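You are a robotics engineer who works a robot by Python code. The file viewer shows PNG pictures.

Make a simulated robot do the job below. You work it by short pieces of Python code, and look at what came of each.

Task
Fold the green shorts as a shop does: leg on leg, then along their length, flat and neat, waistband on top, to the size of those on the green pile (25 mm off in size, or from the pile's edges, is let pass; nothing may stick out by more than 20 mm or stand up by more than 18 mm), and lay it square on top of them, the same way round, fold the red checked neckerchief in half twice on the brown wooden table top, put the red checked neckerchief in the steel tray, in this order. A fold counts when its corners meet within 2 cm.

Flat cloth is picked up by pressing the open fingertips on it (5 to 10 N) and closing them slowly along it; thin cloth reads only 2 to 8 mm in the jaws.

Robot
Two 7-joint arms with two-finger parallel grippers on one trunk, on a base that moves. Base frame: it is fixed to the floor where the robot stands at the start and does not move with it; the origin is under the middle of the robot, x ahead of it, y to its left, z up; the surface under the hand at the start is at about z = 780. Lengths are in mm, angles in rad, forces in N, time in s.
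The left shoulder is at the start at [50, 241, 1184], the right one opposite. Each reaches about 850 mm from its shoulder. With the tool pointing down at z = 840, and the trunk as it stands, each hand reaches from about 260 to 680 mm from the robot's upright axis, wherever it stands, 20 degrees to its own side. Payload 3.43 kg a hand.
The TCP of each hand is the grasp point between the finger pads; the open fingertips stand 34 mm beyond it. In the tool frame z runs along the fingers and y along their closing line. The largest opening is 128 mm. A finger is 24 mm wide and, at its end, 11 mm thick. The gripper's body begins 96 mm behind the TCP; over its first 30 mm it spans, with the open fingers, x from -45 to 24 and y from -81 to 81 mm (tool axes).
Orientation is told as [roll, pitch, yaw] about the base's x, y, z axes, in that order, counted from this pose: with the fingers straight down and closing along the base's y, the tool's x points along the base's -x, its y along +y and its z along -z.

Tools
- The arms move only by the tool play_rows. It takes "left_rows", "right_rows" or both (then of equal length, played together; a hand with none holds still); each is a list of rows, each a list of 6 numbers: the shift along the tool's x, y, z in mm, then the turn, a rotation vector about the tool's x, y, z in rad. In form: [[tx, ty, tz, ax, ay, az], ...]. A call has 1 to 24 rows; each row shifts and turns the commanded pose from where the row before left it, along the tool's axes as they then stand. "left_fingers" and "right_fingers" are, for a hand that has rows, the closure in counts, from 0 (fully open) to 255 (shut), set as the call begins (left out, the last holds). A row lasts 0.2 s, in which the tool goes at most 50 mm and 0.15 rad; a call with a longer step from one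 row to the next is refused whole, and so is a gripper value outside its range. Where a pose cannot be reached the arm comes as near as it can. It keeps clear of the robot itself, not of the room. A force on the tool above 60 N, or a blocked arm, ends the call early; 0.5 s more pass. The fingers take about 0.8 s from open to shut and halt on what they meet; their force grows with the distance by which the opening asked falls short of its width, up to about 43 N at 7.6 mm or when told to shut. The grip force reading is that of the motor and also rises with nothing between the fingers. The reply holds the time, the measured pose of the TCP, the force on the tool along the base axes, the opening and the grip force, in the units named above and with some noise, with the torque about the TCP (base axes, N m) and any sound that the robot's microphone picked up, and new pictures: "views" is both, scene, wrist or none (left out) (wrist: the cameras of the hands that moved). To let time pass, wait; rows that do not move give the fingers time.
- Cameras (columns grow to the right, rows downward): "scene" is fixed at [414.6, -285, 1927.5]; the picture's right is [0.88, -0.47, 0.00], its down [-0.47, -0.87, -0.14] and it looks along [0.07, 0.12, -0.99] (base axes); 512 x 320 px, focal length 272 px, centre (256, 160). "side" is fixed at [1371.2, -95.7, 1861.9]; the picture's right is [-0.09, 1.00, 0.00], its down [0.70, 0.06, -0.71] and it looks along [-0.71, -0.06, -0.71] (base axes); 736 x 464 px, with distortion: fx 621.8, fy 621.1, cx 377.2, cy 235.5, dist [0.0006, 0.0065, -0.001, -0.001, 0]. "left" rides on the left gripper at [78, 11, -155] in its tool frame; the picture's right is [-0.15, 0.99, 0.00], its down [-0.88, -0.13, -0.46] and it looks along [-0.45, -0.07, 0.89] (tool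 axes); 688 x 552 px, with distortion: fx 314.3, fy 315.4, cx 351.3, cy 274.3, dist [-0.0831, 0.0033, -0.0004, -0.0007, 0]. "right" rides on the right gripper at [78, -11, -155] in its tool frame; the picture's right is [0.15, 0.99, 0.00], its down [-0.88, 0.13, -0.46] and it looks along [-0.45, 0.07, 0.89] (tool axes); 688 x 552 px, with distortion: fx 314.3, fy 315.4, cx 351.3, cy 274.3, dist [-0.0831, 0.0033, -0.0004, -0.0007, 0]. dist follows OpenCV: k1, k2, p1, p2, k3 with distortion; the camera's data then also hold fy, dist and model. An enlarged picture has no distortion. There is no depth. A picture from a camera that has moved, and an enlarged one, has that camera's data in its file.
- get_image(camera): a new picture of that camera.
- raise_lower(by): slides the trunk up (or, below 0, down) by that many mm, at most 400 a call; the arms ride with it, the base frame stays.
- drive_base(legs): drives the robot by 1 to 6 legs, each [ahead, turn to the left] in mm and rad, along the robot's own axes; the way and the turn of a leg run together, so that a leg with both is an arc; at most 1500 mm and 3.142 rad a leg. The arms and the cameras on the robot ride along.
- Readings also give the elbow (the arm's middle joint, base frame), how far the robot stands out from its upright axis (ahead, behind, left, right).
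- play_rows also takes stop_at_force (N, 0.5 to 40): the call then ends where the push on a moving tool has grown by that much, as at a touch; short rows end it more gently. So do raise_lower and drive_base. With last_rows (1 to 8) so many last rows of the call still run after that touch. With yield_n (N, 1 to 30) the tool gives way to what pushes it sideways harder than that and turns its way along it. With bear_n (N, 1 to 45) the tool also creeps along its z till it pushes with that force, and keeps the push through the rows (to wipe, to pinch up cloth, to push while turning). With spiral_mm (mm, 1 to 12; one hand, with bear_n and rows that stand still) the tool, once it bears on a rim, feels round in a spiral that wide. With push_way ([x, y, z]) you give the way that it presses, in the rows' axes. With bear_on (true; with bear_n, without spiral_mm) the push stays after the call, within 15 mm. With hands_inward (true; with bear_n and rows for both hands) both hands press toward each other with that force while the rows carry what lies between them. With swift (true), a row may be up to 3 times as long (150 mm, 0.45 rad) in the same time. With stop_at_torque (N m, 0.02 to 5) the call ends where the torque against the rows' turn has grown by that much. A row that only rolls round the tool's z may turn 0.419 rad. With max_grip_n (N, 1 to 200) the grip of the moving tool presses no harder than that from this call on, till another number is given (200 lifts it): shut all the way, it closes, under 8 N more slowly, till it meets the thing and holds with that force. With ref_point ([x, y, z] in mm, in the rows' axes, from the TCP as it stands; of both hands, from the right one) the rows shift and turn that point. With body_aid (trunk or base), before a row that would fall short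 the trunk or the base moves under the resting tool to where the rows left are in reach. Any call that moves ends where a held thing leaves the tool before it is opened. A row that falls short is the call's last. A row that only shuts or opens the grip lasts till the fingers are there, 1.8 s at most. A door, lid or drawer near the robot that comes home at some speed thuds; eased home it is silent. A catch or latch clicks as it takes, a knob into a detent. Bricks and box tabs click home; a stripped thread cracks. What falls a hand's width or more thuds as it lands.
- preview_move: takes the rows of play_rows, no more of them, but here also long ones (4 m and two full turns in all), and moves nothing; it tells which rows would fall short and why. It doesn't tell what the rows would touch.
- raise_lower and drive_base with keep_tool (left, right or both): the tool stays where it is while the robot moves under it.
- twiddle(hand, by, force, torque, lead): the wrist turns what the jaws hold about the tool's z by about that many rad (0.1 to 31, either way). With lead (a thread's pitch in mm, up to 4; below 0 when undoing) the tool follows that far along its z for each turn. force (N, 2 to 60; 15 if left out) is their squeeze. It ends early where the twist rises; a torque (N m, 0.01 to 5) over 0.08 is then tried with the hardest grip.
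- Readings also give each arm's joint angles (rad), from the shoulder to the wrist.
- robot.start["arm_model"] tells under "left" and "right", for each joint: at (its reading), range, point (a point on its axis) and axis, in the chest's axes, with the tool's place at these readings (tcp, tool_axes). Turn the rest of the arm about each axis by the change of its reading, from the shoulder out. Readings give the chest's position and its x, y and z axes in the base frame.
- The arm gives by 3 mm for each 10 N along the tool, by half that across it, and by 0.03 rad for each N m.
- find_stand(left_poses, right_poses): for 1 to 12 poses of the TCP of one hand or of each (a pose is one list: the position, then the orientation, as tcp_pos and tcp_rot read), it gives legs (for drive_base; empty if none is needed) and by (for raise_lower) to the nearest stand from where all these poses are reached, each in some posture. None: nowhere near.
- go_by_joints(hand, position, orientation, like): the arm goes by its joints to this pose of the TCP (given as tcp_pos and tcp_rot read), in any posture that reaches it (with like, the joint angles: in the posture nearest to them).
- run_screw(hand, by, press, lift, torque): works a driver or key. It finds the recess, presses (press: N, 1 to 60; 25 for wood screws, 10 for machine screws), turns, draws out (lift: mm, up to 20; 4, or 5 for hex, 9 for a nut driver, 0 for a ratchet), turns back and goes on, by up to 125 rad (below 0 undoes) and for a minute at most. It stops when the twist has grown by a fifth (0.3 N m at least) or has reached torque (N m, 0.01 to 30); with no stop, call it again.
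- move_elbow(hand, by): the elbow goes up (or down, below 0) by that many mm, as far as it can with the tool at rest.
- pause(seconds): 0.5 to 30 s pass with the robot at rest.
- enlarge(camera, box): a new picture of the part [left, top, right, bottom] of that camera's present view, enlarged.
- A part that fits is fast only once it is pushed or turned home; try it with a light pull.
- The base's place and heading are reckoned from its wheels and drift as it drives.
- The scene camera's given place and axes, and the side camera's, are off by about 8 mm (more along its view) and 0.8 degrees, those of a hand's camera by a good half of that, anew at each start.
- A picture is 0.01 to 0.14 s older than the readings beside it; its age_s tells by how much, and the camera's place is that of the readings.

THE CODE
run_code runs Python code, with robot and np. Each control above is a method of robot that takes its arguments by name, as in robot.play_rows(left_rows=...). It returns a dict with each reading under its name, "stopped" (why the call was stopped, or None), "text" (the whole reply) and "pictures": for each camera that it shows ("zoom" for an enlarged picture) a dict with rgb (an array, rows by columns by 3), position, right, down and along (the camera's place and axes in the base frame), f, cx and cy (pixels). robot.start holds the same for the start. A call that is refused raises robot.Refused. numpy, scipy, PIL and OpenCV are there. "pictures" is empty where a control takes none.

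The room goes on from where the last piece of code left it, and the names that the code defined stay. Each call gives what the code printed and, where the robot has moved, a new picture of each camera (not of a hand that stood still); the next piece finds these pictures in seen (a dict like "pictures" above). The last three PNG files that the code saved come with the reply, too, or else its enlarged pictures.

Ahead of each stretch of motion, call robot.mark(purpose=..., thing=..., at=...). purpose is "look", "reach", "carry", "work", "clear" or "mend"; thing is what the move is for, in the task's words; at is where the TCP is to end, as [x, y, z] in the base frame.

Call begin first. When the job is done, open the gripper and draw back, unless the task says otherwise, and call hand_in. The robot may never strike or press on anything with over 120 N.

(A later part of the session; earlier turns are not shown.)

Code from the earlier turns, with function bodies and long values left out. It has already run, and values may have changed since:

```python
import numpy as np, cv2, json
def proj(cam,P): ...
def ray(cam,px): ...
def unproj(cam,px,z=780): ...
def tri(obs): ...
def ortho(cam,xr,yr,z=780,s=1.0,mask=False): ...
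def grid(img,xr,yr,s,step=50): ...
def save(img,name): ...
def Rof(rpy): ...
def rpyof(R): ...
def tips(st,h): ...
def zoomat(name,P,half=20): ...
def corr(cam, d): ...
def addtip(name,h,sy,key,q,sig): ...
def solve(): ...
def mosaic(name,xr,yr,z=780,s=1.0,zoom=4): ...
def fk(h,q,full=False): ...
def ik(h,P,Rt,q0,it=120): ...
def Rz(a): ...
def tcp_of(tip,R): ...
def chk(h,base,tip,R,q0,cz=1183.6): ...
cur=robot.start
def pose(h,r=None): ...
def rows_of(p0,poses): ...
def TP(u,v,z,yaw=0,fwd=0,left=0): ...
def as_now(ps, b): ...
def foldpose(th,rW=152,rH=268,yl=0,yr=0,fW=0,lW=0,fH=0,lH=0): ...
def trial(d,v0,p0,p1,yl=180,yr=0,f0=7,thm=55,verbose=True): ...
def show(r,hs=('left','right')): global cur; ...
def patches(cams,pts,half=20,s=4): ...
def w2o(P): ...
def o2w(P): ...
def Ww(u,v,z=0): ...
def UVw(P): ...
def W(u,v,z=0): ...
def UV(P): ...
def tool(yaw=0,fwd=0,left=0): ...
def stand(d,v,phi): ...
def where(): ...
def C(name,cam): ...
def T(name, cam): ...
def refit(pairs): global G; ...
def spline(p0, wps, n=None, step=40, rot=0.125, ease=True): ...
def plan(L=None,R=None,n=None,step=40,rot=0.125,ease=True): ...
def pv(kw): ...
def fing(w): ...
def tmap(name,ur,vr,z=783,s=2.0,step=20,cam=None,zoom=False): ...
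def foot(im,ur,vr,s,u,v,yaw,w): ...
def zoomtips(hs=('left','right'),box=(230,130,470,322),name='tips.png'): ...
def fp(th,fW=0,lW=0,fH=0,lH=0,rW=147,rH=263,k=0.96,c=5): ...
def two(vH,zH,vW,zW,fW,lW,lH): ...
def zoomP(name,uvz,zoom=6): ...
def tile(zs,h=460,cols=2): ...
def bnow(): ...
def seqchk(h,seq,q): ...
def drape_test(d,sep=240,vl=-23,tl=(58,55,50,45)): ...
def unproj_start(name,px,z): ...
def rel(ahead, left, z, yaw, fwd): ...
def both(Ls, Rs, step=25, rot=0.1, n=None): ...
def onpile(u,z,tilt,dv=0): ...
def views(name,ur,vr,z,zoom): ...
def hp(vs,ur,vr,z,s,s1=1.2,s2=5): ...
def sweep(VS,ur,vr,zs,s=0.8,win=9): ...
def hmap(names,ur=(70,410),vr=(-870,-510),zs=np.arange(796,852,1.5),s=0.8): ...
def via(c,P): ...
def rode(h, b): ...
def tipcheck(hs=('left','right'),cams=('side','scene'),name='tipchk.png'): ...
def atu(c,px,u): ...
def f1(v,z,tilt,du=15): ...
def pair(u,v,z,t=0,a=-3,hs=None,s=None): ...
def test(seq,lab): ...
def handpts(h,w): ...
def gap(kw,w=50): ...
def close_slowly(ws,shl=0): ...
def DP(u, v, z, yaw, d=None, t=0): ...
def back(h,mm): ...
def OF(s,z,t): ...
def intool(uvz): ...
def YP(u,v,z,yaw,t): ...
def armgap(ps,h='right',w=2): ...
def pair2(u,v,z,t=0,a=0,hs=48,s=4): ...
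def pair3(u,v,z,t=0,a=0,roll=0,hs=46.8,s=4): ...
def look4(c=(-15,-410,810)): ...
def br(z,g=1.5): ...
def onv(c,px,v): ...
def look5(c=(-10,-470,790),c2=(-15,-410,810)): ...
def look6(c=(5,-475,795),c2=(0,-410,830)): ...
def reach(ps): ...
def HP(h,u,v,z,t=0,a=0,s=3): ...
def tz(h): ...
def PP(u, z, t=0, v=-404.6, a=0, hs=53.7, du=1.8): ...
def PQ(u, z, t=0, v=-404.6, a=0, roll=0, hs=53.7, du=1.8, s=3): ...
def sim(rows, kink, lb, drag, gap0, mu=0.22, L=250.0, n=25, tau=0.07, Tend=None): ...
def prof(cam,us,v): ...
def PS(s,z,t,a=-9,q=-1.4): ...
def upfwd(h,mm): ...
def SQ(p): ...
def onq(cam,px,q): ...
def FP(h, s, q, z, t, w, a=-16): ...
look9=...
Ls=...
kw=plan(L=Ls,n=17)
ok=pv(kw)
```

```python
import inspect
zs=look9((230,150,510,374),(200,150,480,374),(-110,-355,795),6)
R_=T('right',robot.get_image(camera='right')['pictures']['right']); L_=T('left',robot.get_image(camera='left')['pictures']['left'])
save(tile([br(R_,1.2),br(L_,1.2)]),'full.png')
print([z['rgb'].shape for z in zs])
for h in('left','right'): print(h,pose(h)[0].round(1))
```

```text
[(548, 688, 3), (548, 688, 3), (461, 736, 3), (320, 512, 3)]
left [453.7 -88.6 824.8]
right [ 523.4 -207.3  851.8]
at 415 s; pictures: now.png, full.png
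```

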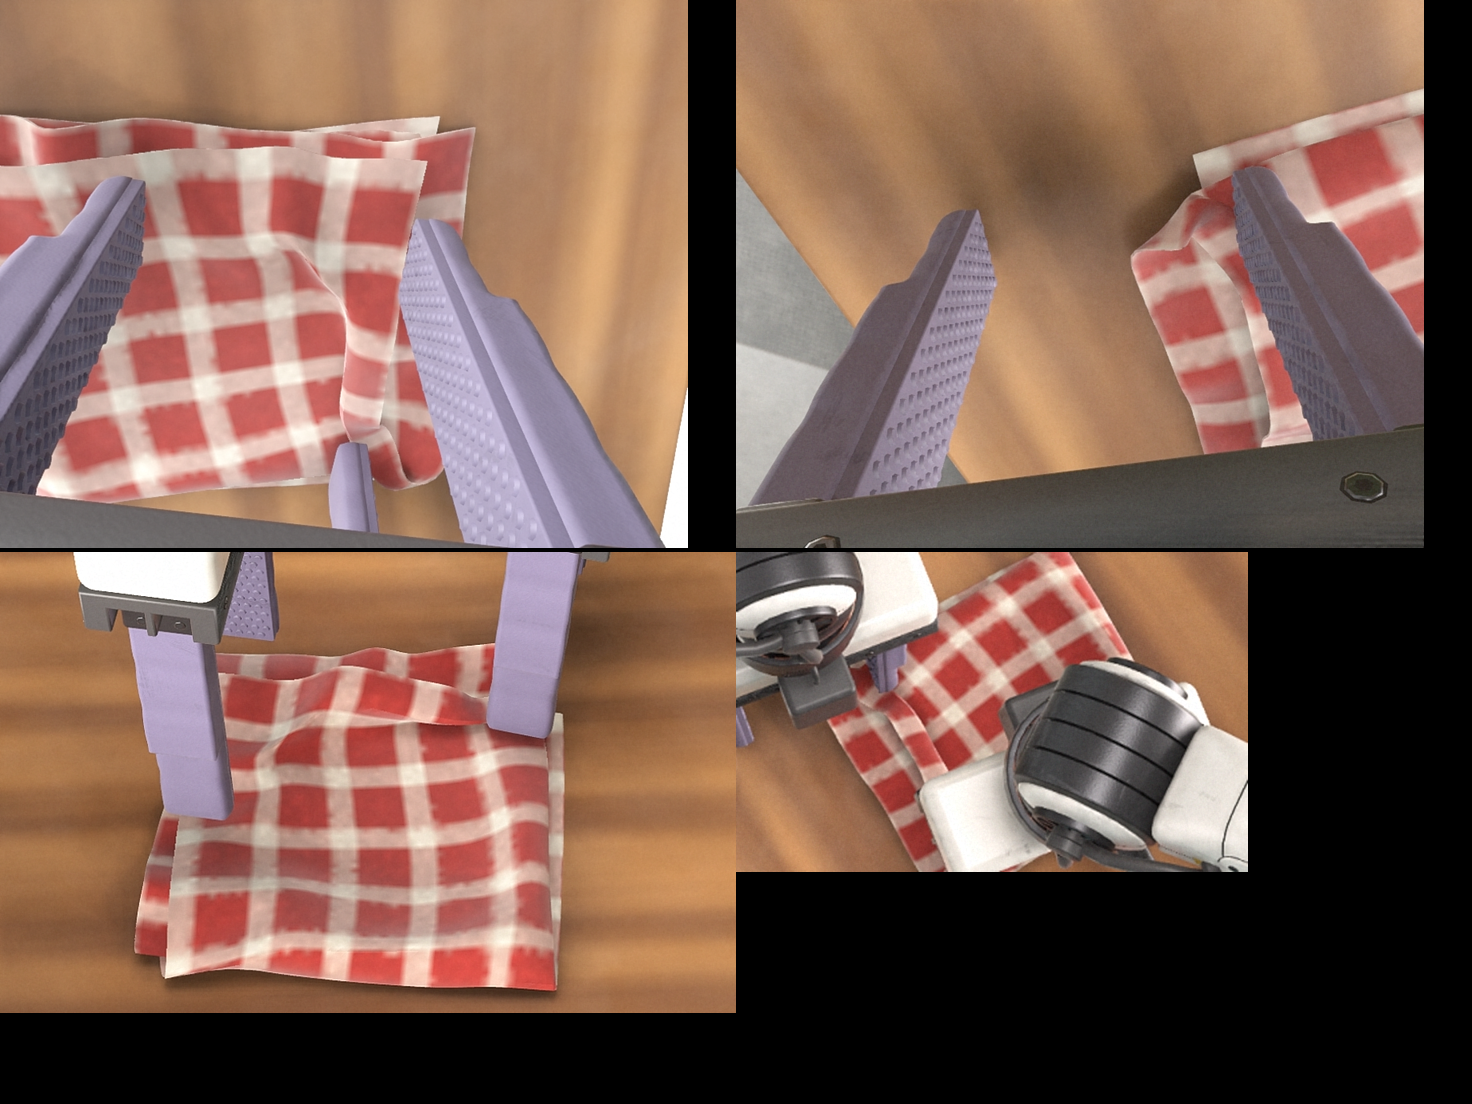

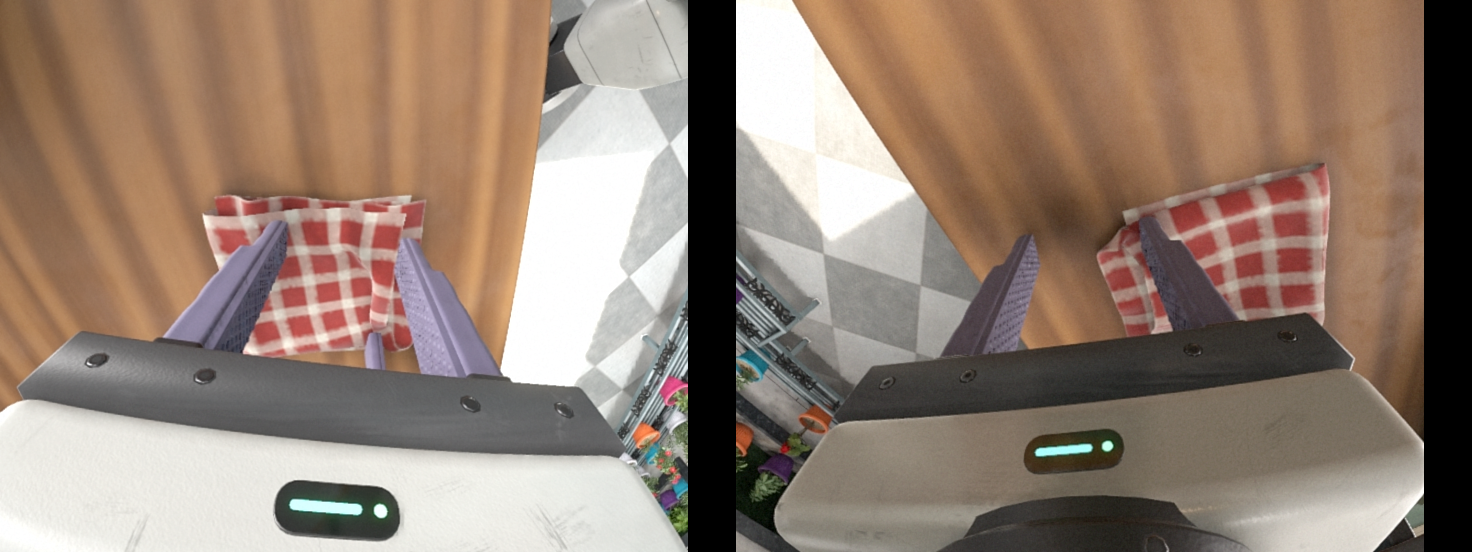

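```python
zs=look9((370,175,450,239),(350,185,440,257),(-170,-400,795),12)
for n,px in dict(NL=(440,117),FR=(475,128),FL=(426,162)).items():
    pass
print([z['rgb'].shape for z in zs])
```

```text
[(548, 688, 3), (548, 688, 3), (461, 736, 3), (320, 512, 3)]
at 415 s; pictures: now.png
```

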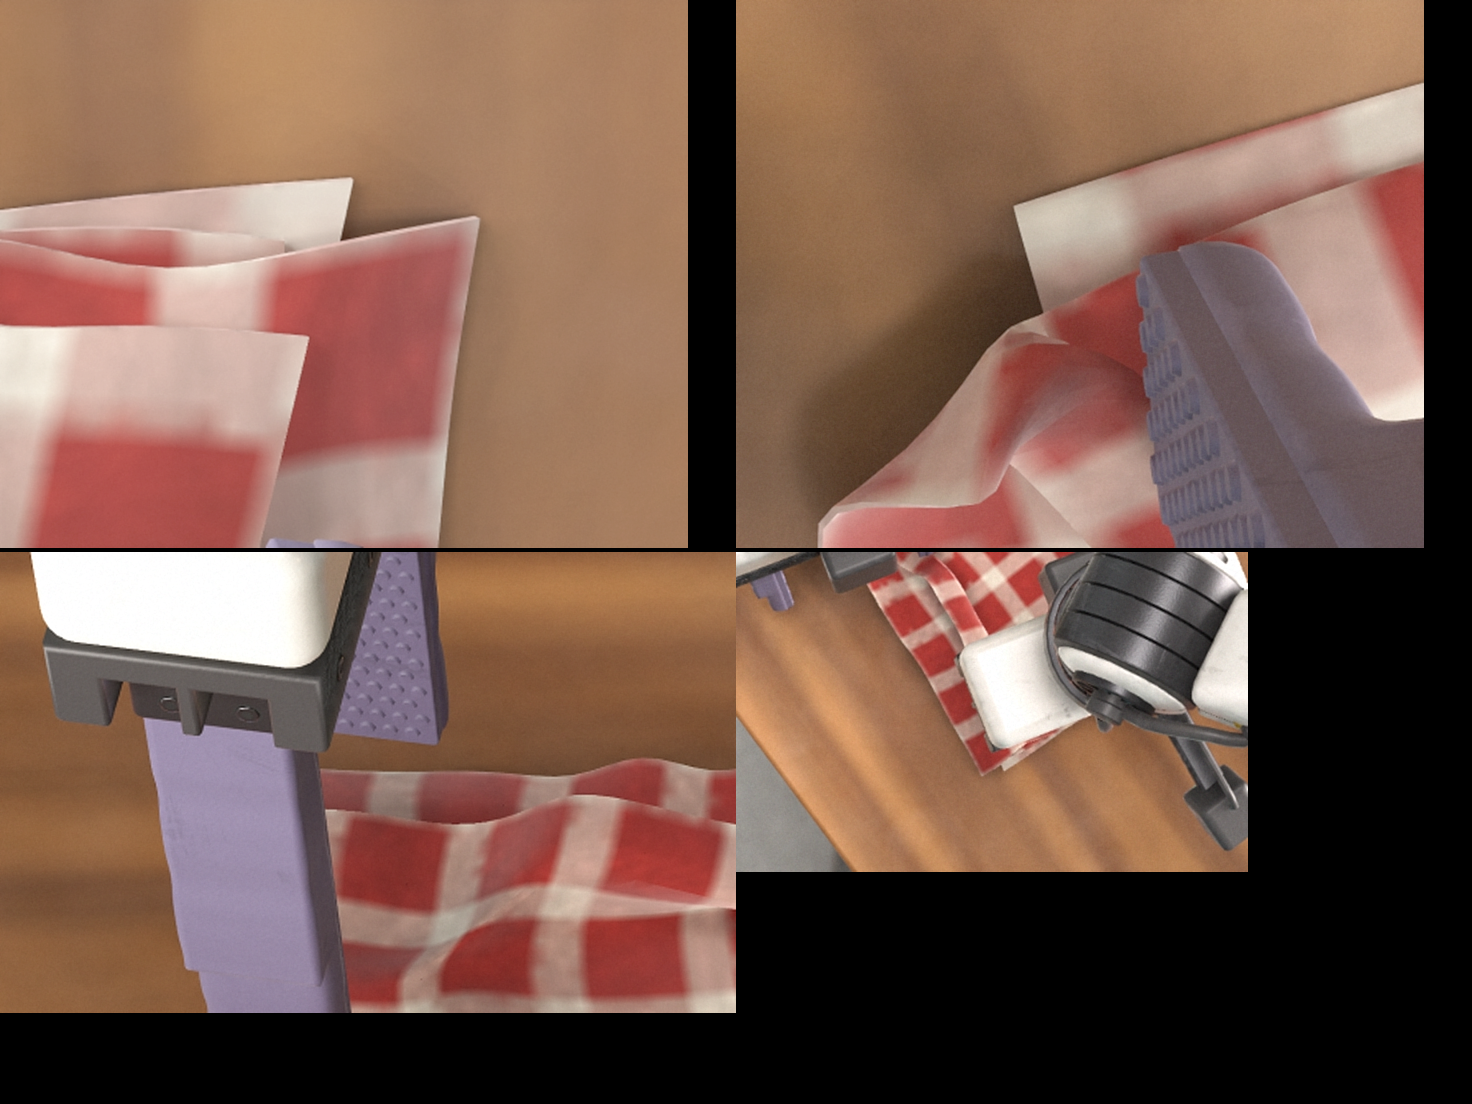

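```python
for n,px in dict(NL=(352,178),NR=(285,242),FR=(479,217),FL=(308,337)).items():
    print(n,[SQ(unproj(zs[0],px,z)) for z in (780,785,790,795,800,805)])
for n,px in dict(NL=(267,218),FR=(246,224)).items():
    print('scene',n,[SQ(unproj(zs[3],px,z)) for z in (780,790,800)])
for n,px in dict(Mn=(1014-736,207),Mf=(819-736,524),k=(1010-736,328)).items():
    print(n,[SQ(unproj(zs[1],px,z)) for z in (780,785,790,795,800,805)])
z=zoomP('scene',(-170,-420,785),20); save(tile([br(z,1.2)]),'a.png')
print(SQ(zs[0]['position']),SQ(zs[1]['position']),SQ(zs[2]['position']),SQ(zs[3]['position']))
```

```text
NL [array([ -7., -75., 780.]), array([ -5.5, -76.5, 785. ]), array([ -4.1, -77.9, 790. ]), array([ -2.7, -79.4, 795. ]), array([ -1.2, -80.9, 800. ]), array([  0.2, -82.3, 805. ])]
NR [array([ -1.8, -69.4, 780. ]), array([ -0.5, -71. , 785. ]), array([  0.8, -72.6, 790. ]), array([  2.2, -74.2, 795. ]), array([  3.5, -75.8, 800. ]), array([  4.8, -77.4, 805. ])]
FR [array([-18.6, -71.6, 780. ]), array([-16.9, -73.2, 785. ]), array([-15.2, -74.7, 790. ]), array([-13.5, -76.3, 795. ]), array([-11.8, -77.8, 800. ]), array([-10.1, -79.4, 805. ])]
FL [array([ -4.8, -60.8, 780. ]), array([ -3.4, -62.6, 785. ]), array([ -2. , -64.4, 790. ]), array([ -0.7, -66.2, 795. ]), array([  0.7, -68. , 800. ]), array([  2.1, -69.8, 805. ])]
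scene NL [array([ -7.4, -78.1, 780. ]), array([ -7.7, -78.7, 790. ]), array([ -7.9, -79.3, 800. ])]
scene FR [array([-18.7, -75.6, 780. ]), array([-18.8, -76.2, 790. ]), array([-18.9, -76.8, 800. ])]
Mn [array([ -1. ,  69.7, 780. ]), array([ -0.9,  71.5, 785. ]), array([ -0.7,  73.4, 790. ]), array([ -0.6,  75.2, 795. ]), array([ -0.5,  77. , 800. ]), array([ -0.4,  78.8, 805. ])]
Mf [array([-25.9,  43.5, 780. ]), array([-25.2,  45.9, 785. ]), array([-24.4,  48.4, 790. ]), array([-23.7,  50.9, 795. ]), array([-22.9,  53.4, 800. ]), array([-22.2,  55.8, 805. ])]
k [array([ -3.8,  58.5, 780. ]), array([ -3.6,  60.6, 785. ]), array([ -3.4,  62.7, 790. ]), array([ -3.2,  64.8, 795. ]), array([ -3. ,  66.9, 800. ]), array([ -2.9,  69. , 805. ])]
[  55.5 -139.   997.9] [  4.1 143.5 982.1] [ 921.9   45.7 1857.7] [ -31.8 -146.  1929.3]
at 415 s; pictures: a.png
```

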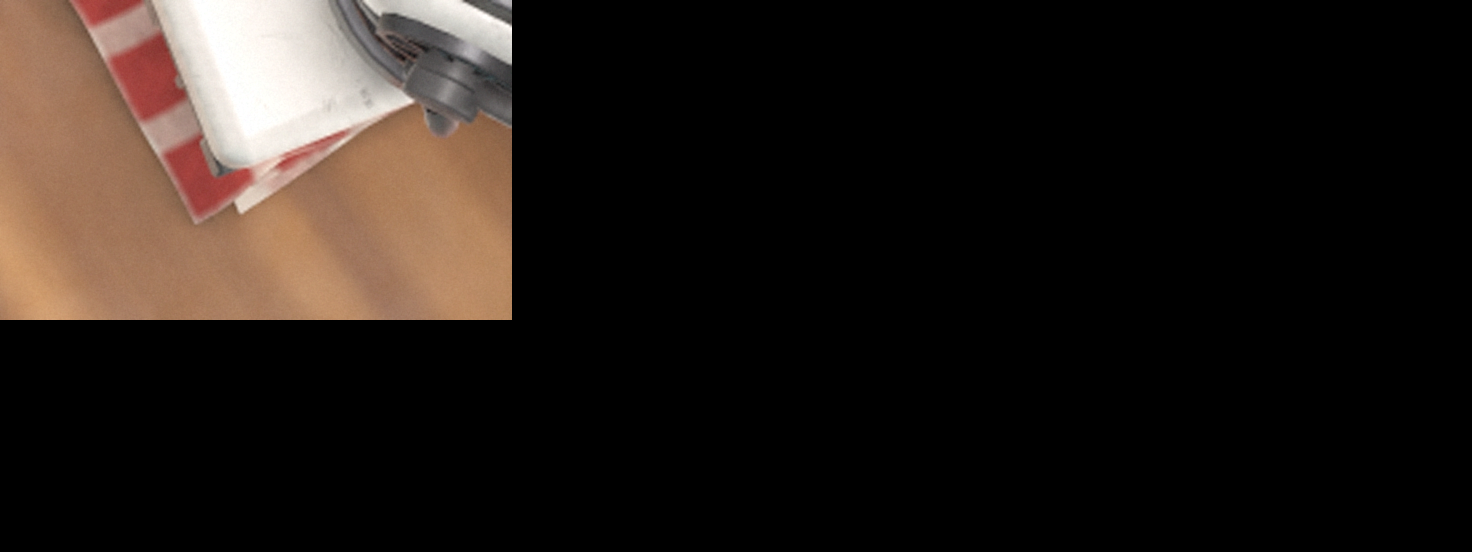

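```python
Ls=[FP('left',-6,57,786.2,-3,70),FP('left',-17,60,784.8,-3,70),FP('left',-29,62,783.8,-3,70)]
kw=plan(L=Ls,n=6)
print(pv(kw) if True else '')
robot.mark(purpose='mend',thing='red checked neckerchief',at=[float(x) for x in Ls[-1][0].round(0)])
r=robot.play_rows(**kw); show(r)
zs=look9((230,150,510,374),(290,150,570,374),(-110,-355,795),6)
```

```text
preview 6 rows 7.1 0.002 every row is in reach
True
t 416.4 stopped None base [199.0, -501.5, 0.837] chest z 1183.8
  left tip uvz [-215.  -271.7  785.6] zaxis [-0.07 -0.04 -1.  ] F [-2.8 -1.9  0.6] w 70.0 g 0.0 q [ 1.45  0.47 -1.81  1.57 -1.62  1.32  1.69]
  right tip uvz [-127.6 -406.4  818. ] zaxis [-0.07  0.07 -0.99] F [ 0.2 -2.   0.6] w 70.2 g 0.0 q [ 1.49  0.41 -1.77  1.71 -1.65  1.25 -2.41]
at 416 s; pictures: scene, left, side, now.png
```

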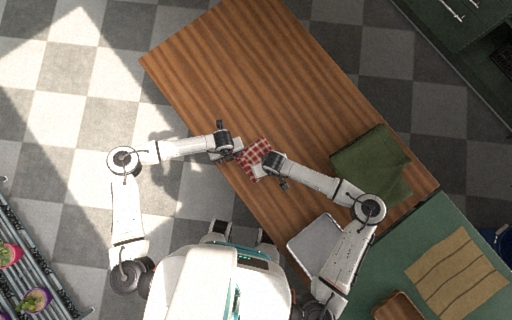

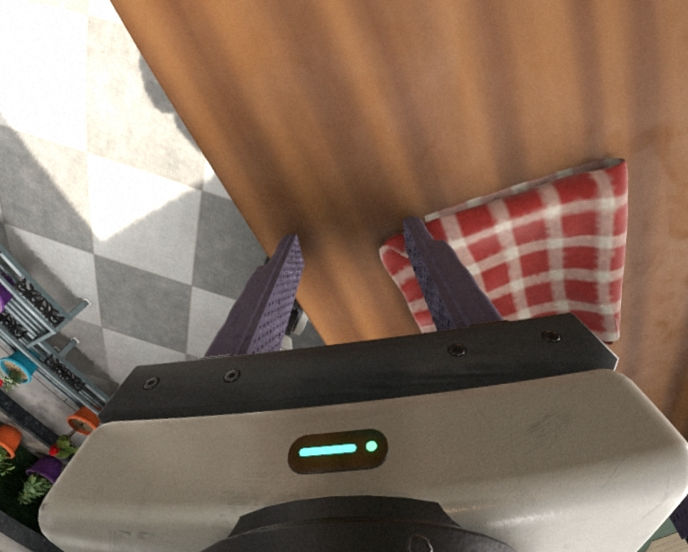

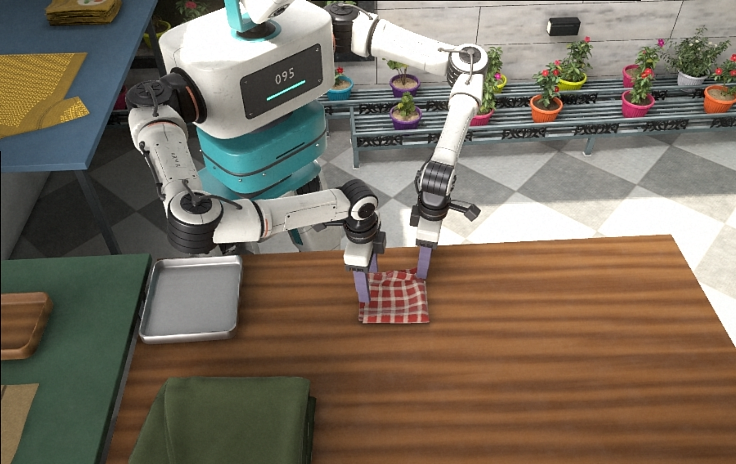

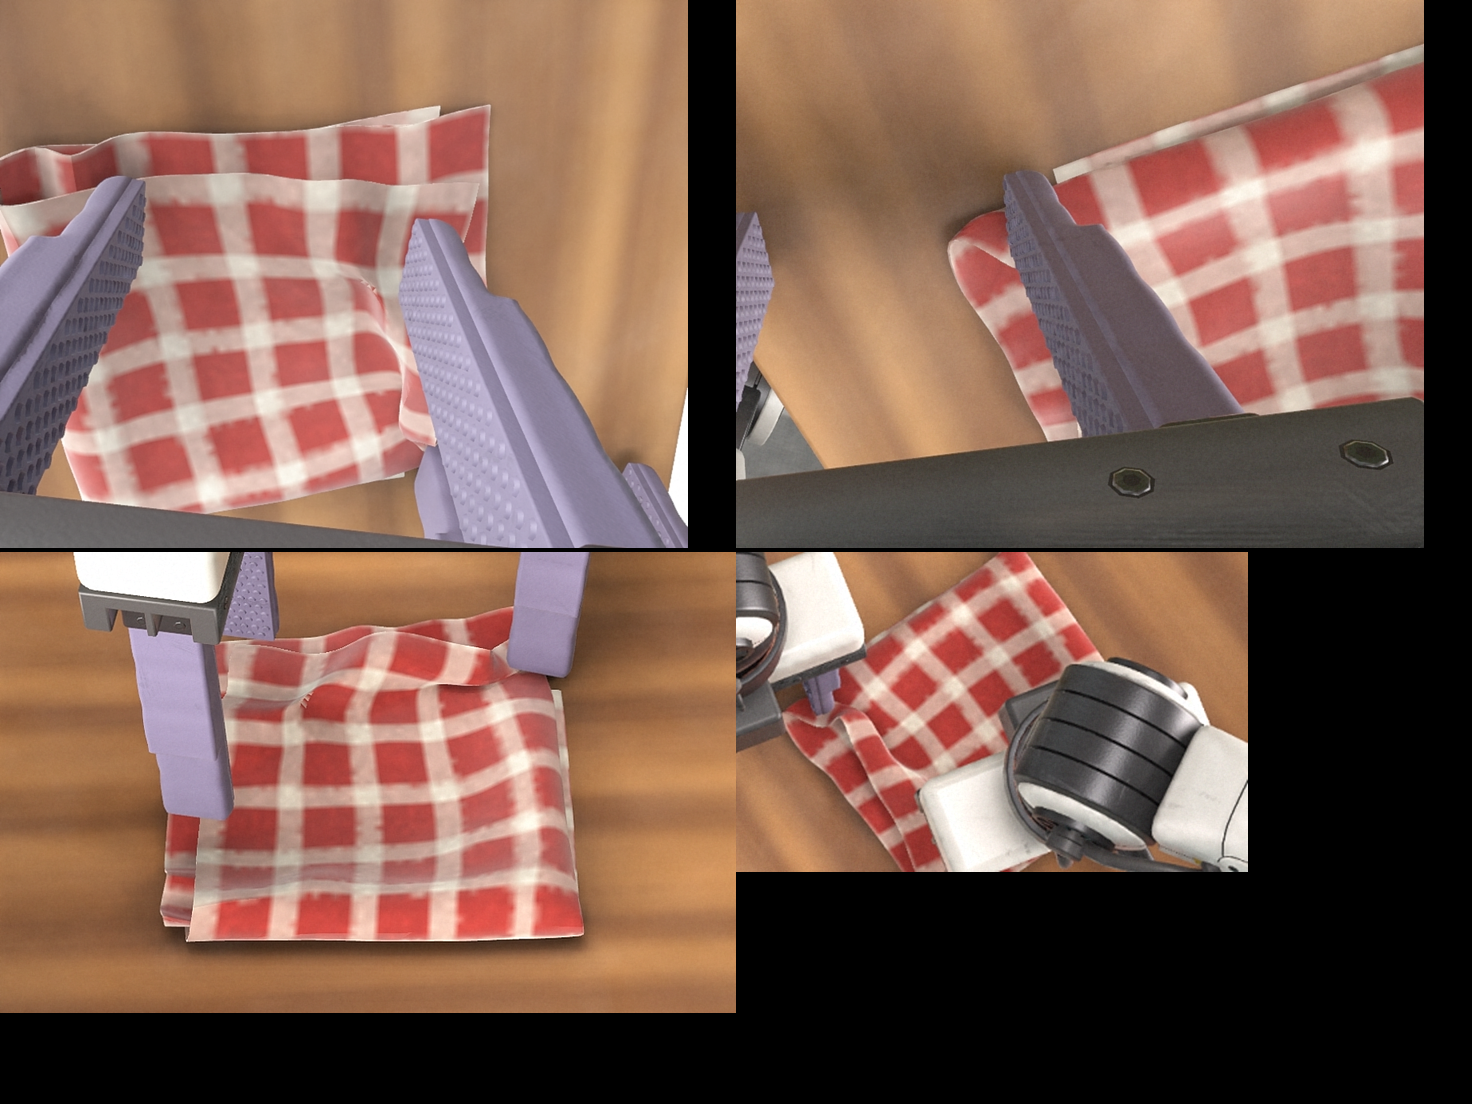

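```python
for n,px in dict(NL=(440,106),FR=(490,105),FL=(478,183),Mn=(404,477),Lfold=(1,205),Rfold=(1,155)).items():
    print(n,[SQ(unproj(zs[0],px,z)) for z in (780,785,790,795,800)])
for n,px in dict(Mn=(1052-736,169),Mf=(949-736,245)).items():
    print(n,[SQ(unproj(zs[1],px,z)) for z in (780,785,790,795,800)])
for n,px in dict(Mn=(562,690-552),Mfold=(583,934-552),Lfold=(187,940-552),Rfold=(162,915-552)).items():
    print('side',n,[SQ(unproj(zs[2],px,z)) for z in (780,785,790,795)])
z1=T('left',robot.enlarge(camera='left',box=[365,195,465,275])['pictures']['zoom'])
z2=zoomP('side',(-165,-320,790),10); z3=zoomP('scene',(-165,-320,790),12)
z4=T('right',robot.enlarge(camera='right',box=[190,170,330,282])['pictures']['zoom'])
save(tile([br(z1,1.4),br(z2,1.2),br(z3,1.2),br(z4,1.3)]),'a.png')
```

```text
NL [array([ -6.8, -78.1, 780. ]), array([ -5.3, -79.5, 785. ]), array([ -3.9, -80.9, 790. ]), array([ -2.5, -82.3, 795. ]), array([ -1. , -83.7, 800. ])]
FR [array([-22. , -78.5, 780. ]), array([-20.3, -79.8, 785. ]), array([-18.5, -81.2, 790. ]), array([-16.7, -82.6, 795. ]), array([-14.9, -84. , 800. ])]
FL [array([-22.2, -53.6, 780. ]), array([-20.4, -55.6, 785. ]), array([-18.6, -57.5, 790. ]), array([-16.8, -59.5, 795. ]), array([-15. , -61.4, 800. ])]
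Mn [array([-11. ,  71.4, 780. ]), array([ -9.5,  66.6, 785. ]), array([ -8. ,  61.8, 790. ]), array([ -6.4,  56.9, 795. ]), array([ -4.9,  52.1, 800. ])]
Lfold [array([126.1, -47.2, 780. ]), array([124.5, -49.3, 785. ]), array([122.9, -51.4, 790. ]), array([121.3, -53.5, 795. ]), array([119.6, -55.6, 800. ])]
Rfold [array([123.4, -63. , 780. ]), array([121.9, -64.8, 785. ]), array([120.3, -66.5, 790. ]), array([118.8, -68.3, 795. ]), array([117.2, -70. , 800. ])]
Mn [array([-13.1,  68.8, 780. ]), array([-13.6,  70.8, 785. ]), array([-14. ,  72.9, 790. ]), array([-14.5,  75. , 795. ]), array([-14.9,  77. , 800. ])]
Mf [array([-46.5,  52.9, 780. ]), array([-46.1,  55.3, 785. ]), array([-45.7,  57.8, 790. ]), array([-45.3,  60.2, 795. ]), array([-44.9,  62.7, 800. ])]
side Mn [array([-12.1,  68. , 780. ]), array([ -7.8,  67.9, 785. ]), array([ -3.4,  67.8, 790. ]), array([  0.9,  67.7, 795. ])]
side Mfold [array([102.9,  80.1, 780. ]), array([106.7,  79.9, 785. ]), array([110.5,  79.8, 790. ]), array([114.3,  79.6, 795. ])]
side Lfold [array([118.8, -61.5, 780. ]), array([122.6, -61. , 785. ]), array([126.3, -60.5, 790. ]), array([130., -60., 795.])]
side Rfold [array([108.6, -71.7, 780. ]), array([112.3, -71.2, 785. ]), array([116.1, -70.7, 790. ]), array([119.9, -70.1, 795. ])]
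at 416 s; pictures: a.png
```

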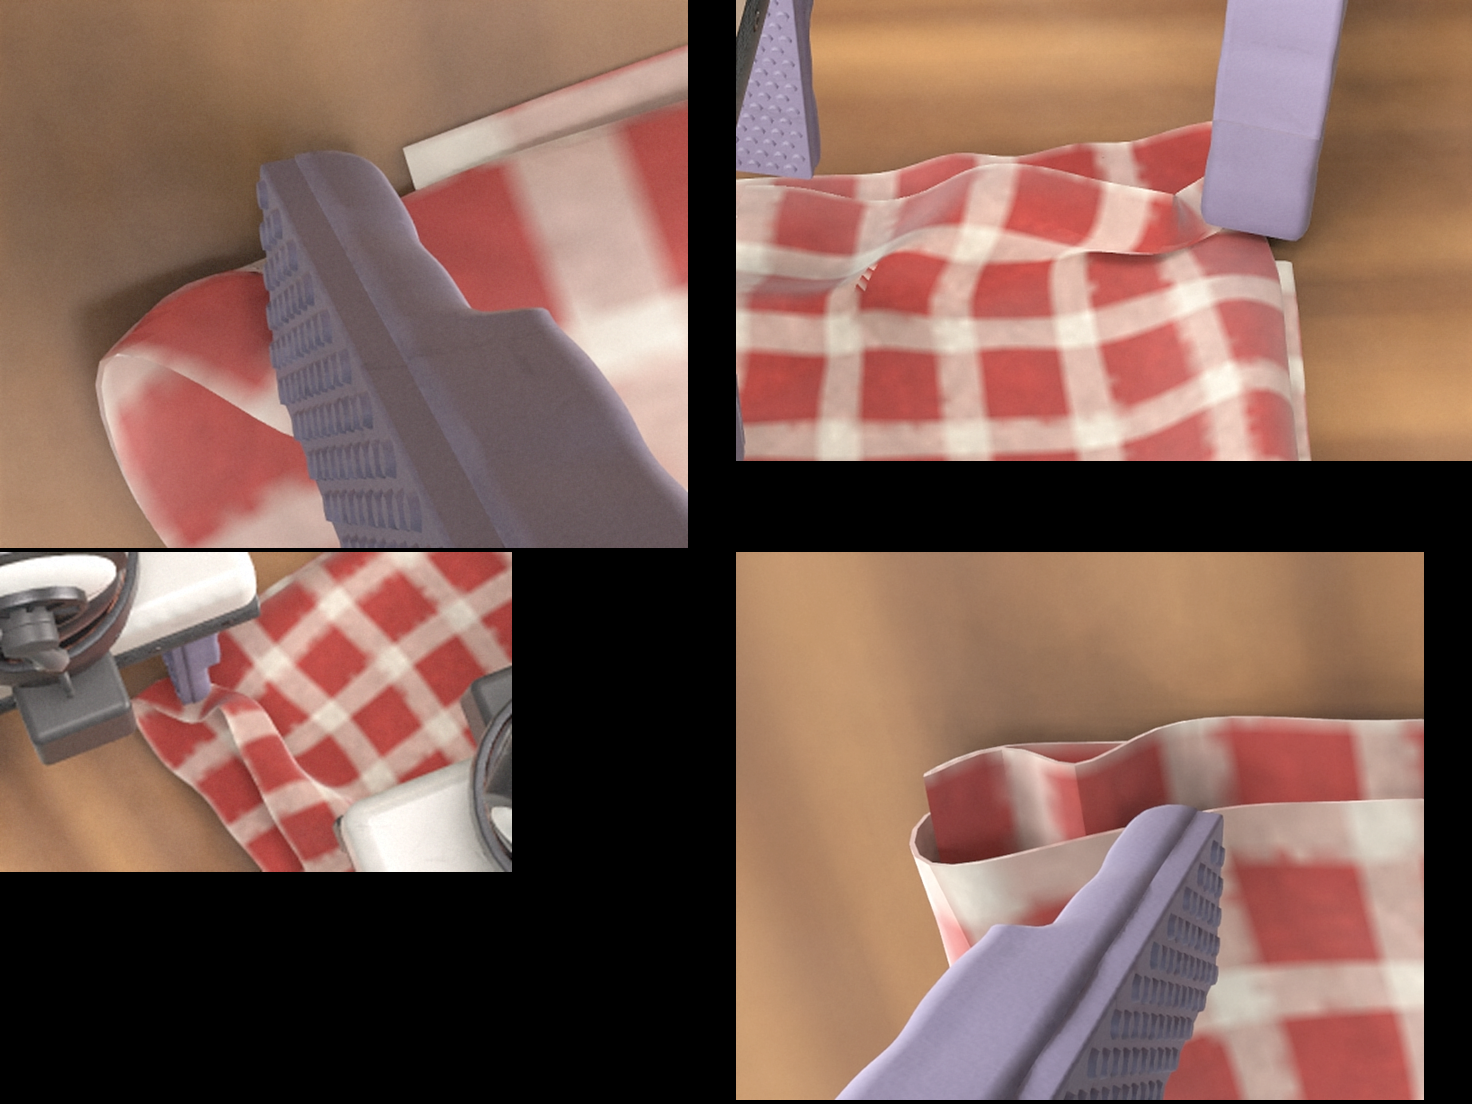

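```python
print('Mf',SQ(tri([(z1,(102,358)),(z3,(135,156))])),[SQ(unproj(z3,(135,156),z)) for z in (780,790)])
print('Rfold',SQ(tri([(z4,(925-736,775-552)),(zs[2],(162,915-552))])))
print('Lfold',SQ(tri([(z4,(925-736,860-552)),(zs[2],(187,940-552))])))
# L's free edge: white stripes as features, side and scene
for a_,b_ in [((1137-736,190),(232,700-552)),((1003-736,163),(252,765-552)),((872-736,199),(290,835-552))]:
    print('L edge',SQ(tri([(z2,a_),(z3,b_)])))
def NP(h,sn,qn,sf,qf,z,t=0):
    # pose from the inner edges of both fingertips (cloth axes); z is that of the near one
    d=np.array([sf-sn,qf-qn]); a=-9+np.degrees(np.arctan2(d[1],d[0])); w=np.linalg.norm(d)/np.cos(np.radians(t))
    return FP(h,sf,qf,z+w*np.sin(np.radians(t)),t,w,a),w,a
(PL,wL,aL)=NP('left',-38,56,70,62,797,1.0); print(wL,aL)
PR=FP('right',-24,-46,806,-6,70,-12)
Ls=[FP('left',-29,62,797,-3,70),FP('left',5,62,815,-1,90,-12),NP('left',-38,56,68,62,812,1.0)[0],PL]
Rs=[FP('right',40,-56,820,-5,70,-15),FP('right',-15,-49,816,-6,70,-13),PR]
kw=plan(L=Ls,R=Rs,n=8); print(pv(kw),gap(kw,100))
```

```text
Mf [-44.8  55.4 782.9] [array([-43.8,  55.8, 780. ]), array([-43.7,  54. , 790. ])]
Rfold [120.3 -68.6 796.7]
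Lfold [125.1 -56.7 791.8]
L edge [-12.2  35.  801.8]
L edge [-16.    7.8 804.8]
L edge [-15.2 -19.8 790.8]
108.18301506110969 -5.820169880135765
preview 8 rows 20.5 0.042 every row is in reach
True [46. 42. 39. 35. 32. 31. 28. 27.]
at 416 s; pictures: scene, side
```

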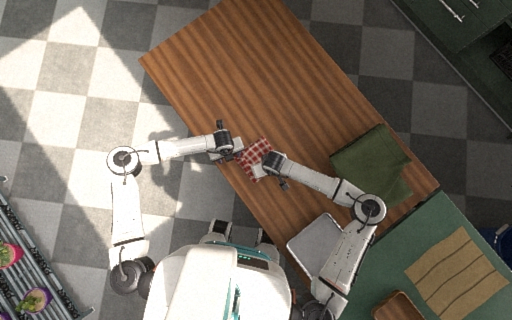

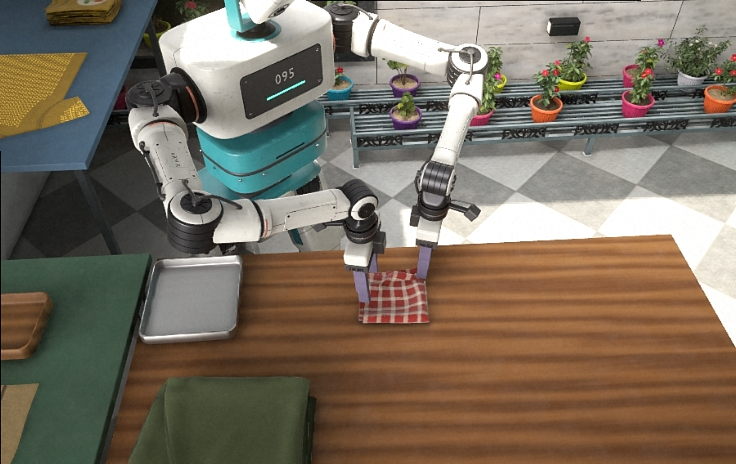

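```python
Ls=[FP('left',-28,63,801,-3,70),FP('left',10,64,817,-1,90,-12),NP('left',-38,57,66,63,813,1.0)[0],PL]
kw=plan(L=Ls,R=Rs,n=8,ease=True); print(pv(kw),gap(kw,100))
robot.mark(purpose='mend',thing='red checked neckerchief',at=[float(x) for x in PL[0].round(0)])
r=robot.play_rows(**kw,left_fingers=fing(108)); show(r)
zs=look9((170,160,450,384),(210,160,490,384),(-130,-355,795),6)
```

```text
preview 8 rows 20.2 0.04 every row is in reach
True [47. 43. 41. 38. 35. 32. 29. 27.]
t 418.6 stopped None base [199.0, -501.5, 0.837] chest z 1183.8
  left tip uvz [-138.  -290.8  797.6] zaxis [ 0.01 -0.05 -1.  ] F [-1.9 -1.2  1.2] w 108.0 g 0.1 q [ 1.44  0.29 -1.76  1.35 -1.61  1.3   1.83]
  right tip uvz [-227.4 -381.7  809.6] zaxis [-0.08  0.07 -0.99] F [ 1.5 -1.8  1. ] w 70.2 g 0.1 q [ 1.45  0.19 -1.78  1.73 -1.71  1.25 -2.23]
at 419 s; pictures: scene, right, left, side, now.png
```

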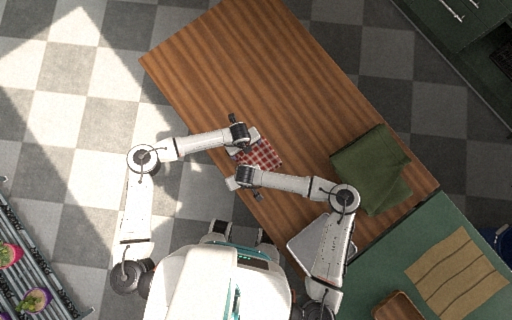

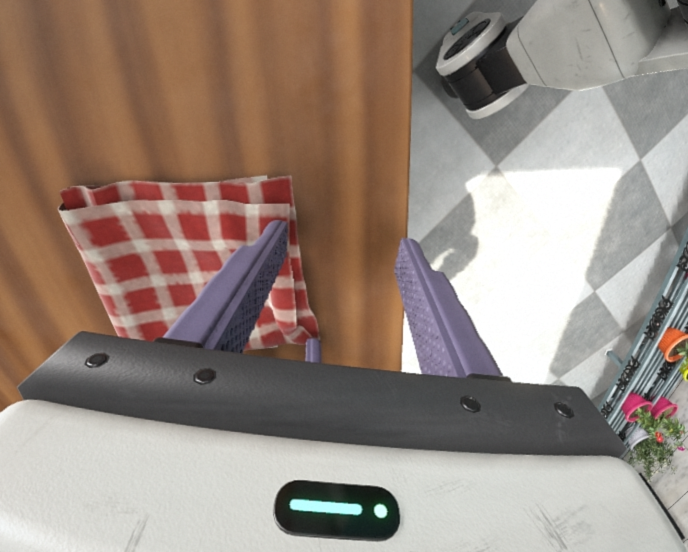

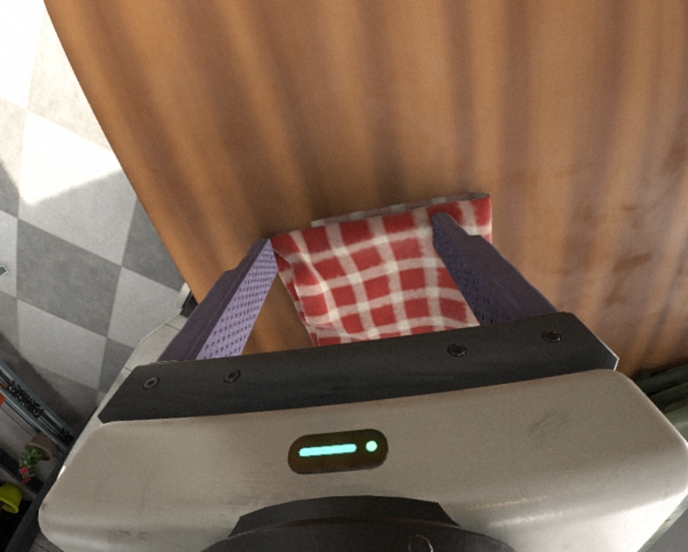

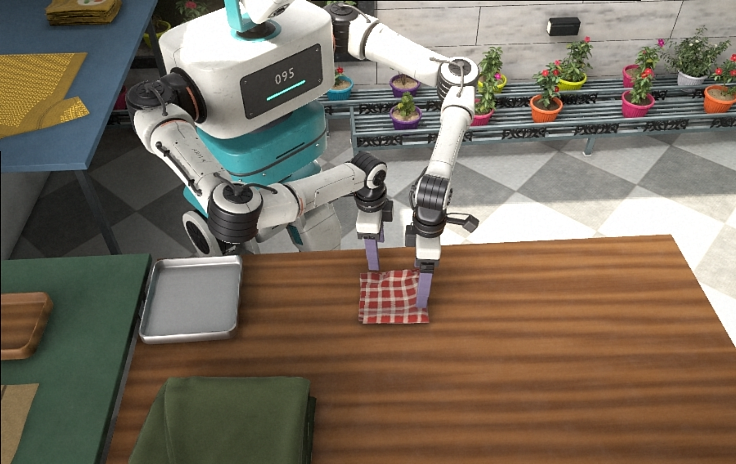

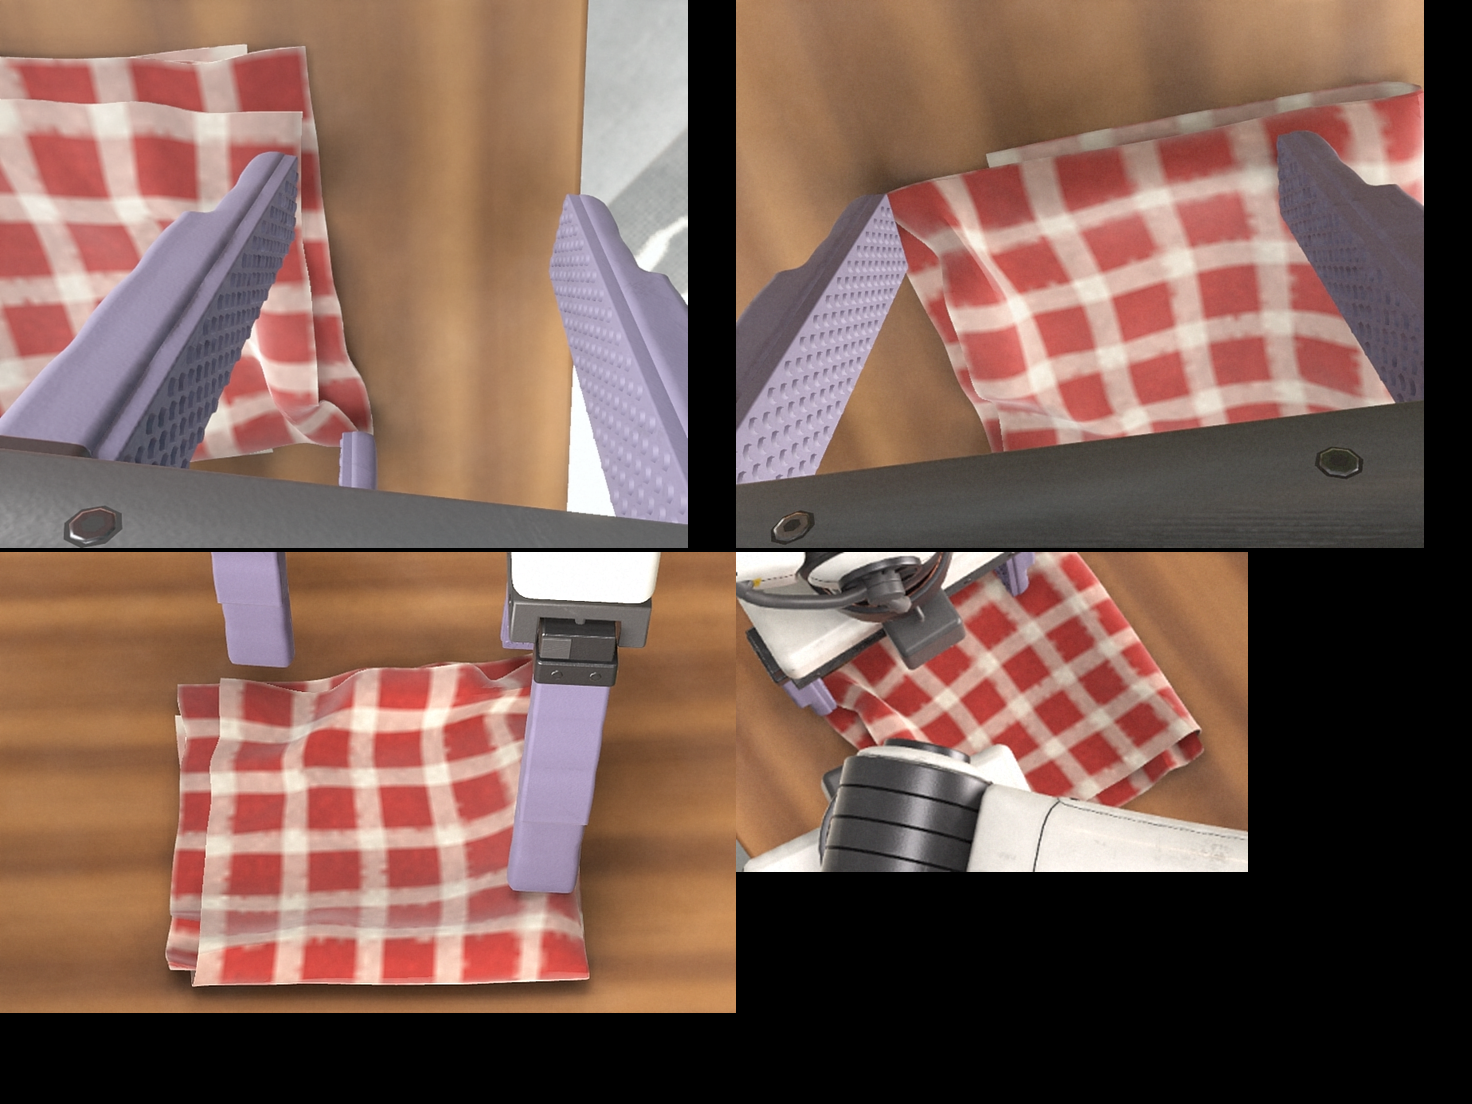

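```python
for n,a_,b_ in [('NL',(246,45),(175,163)),('FR',(304,47),(177,133)),('FL',(302,112),(220,126))]:
    print(n,SQ(tri([(zs[0],a_),(zs[2],b_)])))
for n,px in dict(Mn=(987-736,154),Mf=(888-736,190),e60=(1250-736,122),fold=(1420-736,90)).items():
    print(n,[SQ(unproj(zs[1],px,z)) for z in (780,785,790)])
print('Mf right',[SQ(unproj(zs[0],(372,435),z)) for z in (780,785,790)],'Mn',SQ(unproj(zs[0],(272,452),780)))
def tips(h):
    P,R=pose(h); w=cur[h+'_opening'] if (h+'_opening') in cur else None
    return w
print([k for k in r.keys()])
z1=T('left',robot.enlarge(camera='left',box=[245,200,345,280])['pictures']['zoom'])
z2=T('right',robot.enlarge(camera='right',box=[235,165,335,245])['pictures']['zoom'])
z3=T('right',robot.enlarge(camera='right',box=[250,280,350,360])['pictures']['zoom'])
z4=T('right',robot.enlarge(camera='right',box=[45,160,165,256])['pictures']['zoom'])
save(tile([br(z1,1.4),br(z2,1.2),br(z3,1.2),br(z4,1.3)]),'a.png')
```

```text
NL [ -7.2 -80.1 780.6]
FR [-22.5 -81.  780.7]
FL [-22.5 -64.5 786.8]
Mn [array([-11.2,  69. , 780. ]), array([-10.5,  70.7, 785. ]), array([ -9.8,  72.5, 790. ])]
Mf [array([-42.6,  60.6, 780. ]), array([-41.2,  62.6, 785. ]), array([-39.7,  64.6, 790. ])]
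e60 [array([ 66.3,  71.1, 780. ]), array([ 65.2,  72.8, 785. ]), array([ 64. ,  74.5, 790. ])]
fold [array([114.9,  75.7, 780. ]), array([112.6,  77.4, 785. ]), array([110.3,  79. , 790. ])]
Mf right [array([-48.3,  62.2, 780. ]), array([-48.1,  57.6, 785. ]), array([-47.9,  53. , 790. ])] Mn [-11.6  71.3 780. ]
['stopped', 'text', 'time', 'left_tcp_pos', 'left_tcp_rot', 'left_ft_force', 'left_torque', 'left_width', 'left_gripper_force', 'left_joint angles', 'left_elbow', 'right_tcp_pos', 'right_tcp_rot', 'right_ft_force', 'right_torque', 'right_width', 'right_gripper_force', 'right_joint angles', 'right_elbow', "left joints allow a turn about the tool's z of", "right joints allow a turn about the tool's z of", 'trunk travel left (down, up)', 'robot x, y, heading', 'stands out', 'chest position', 'chest axes', 'pictures']
at 419 s; pictures: a.png
```

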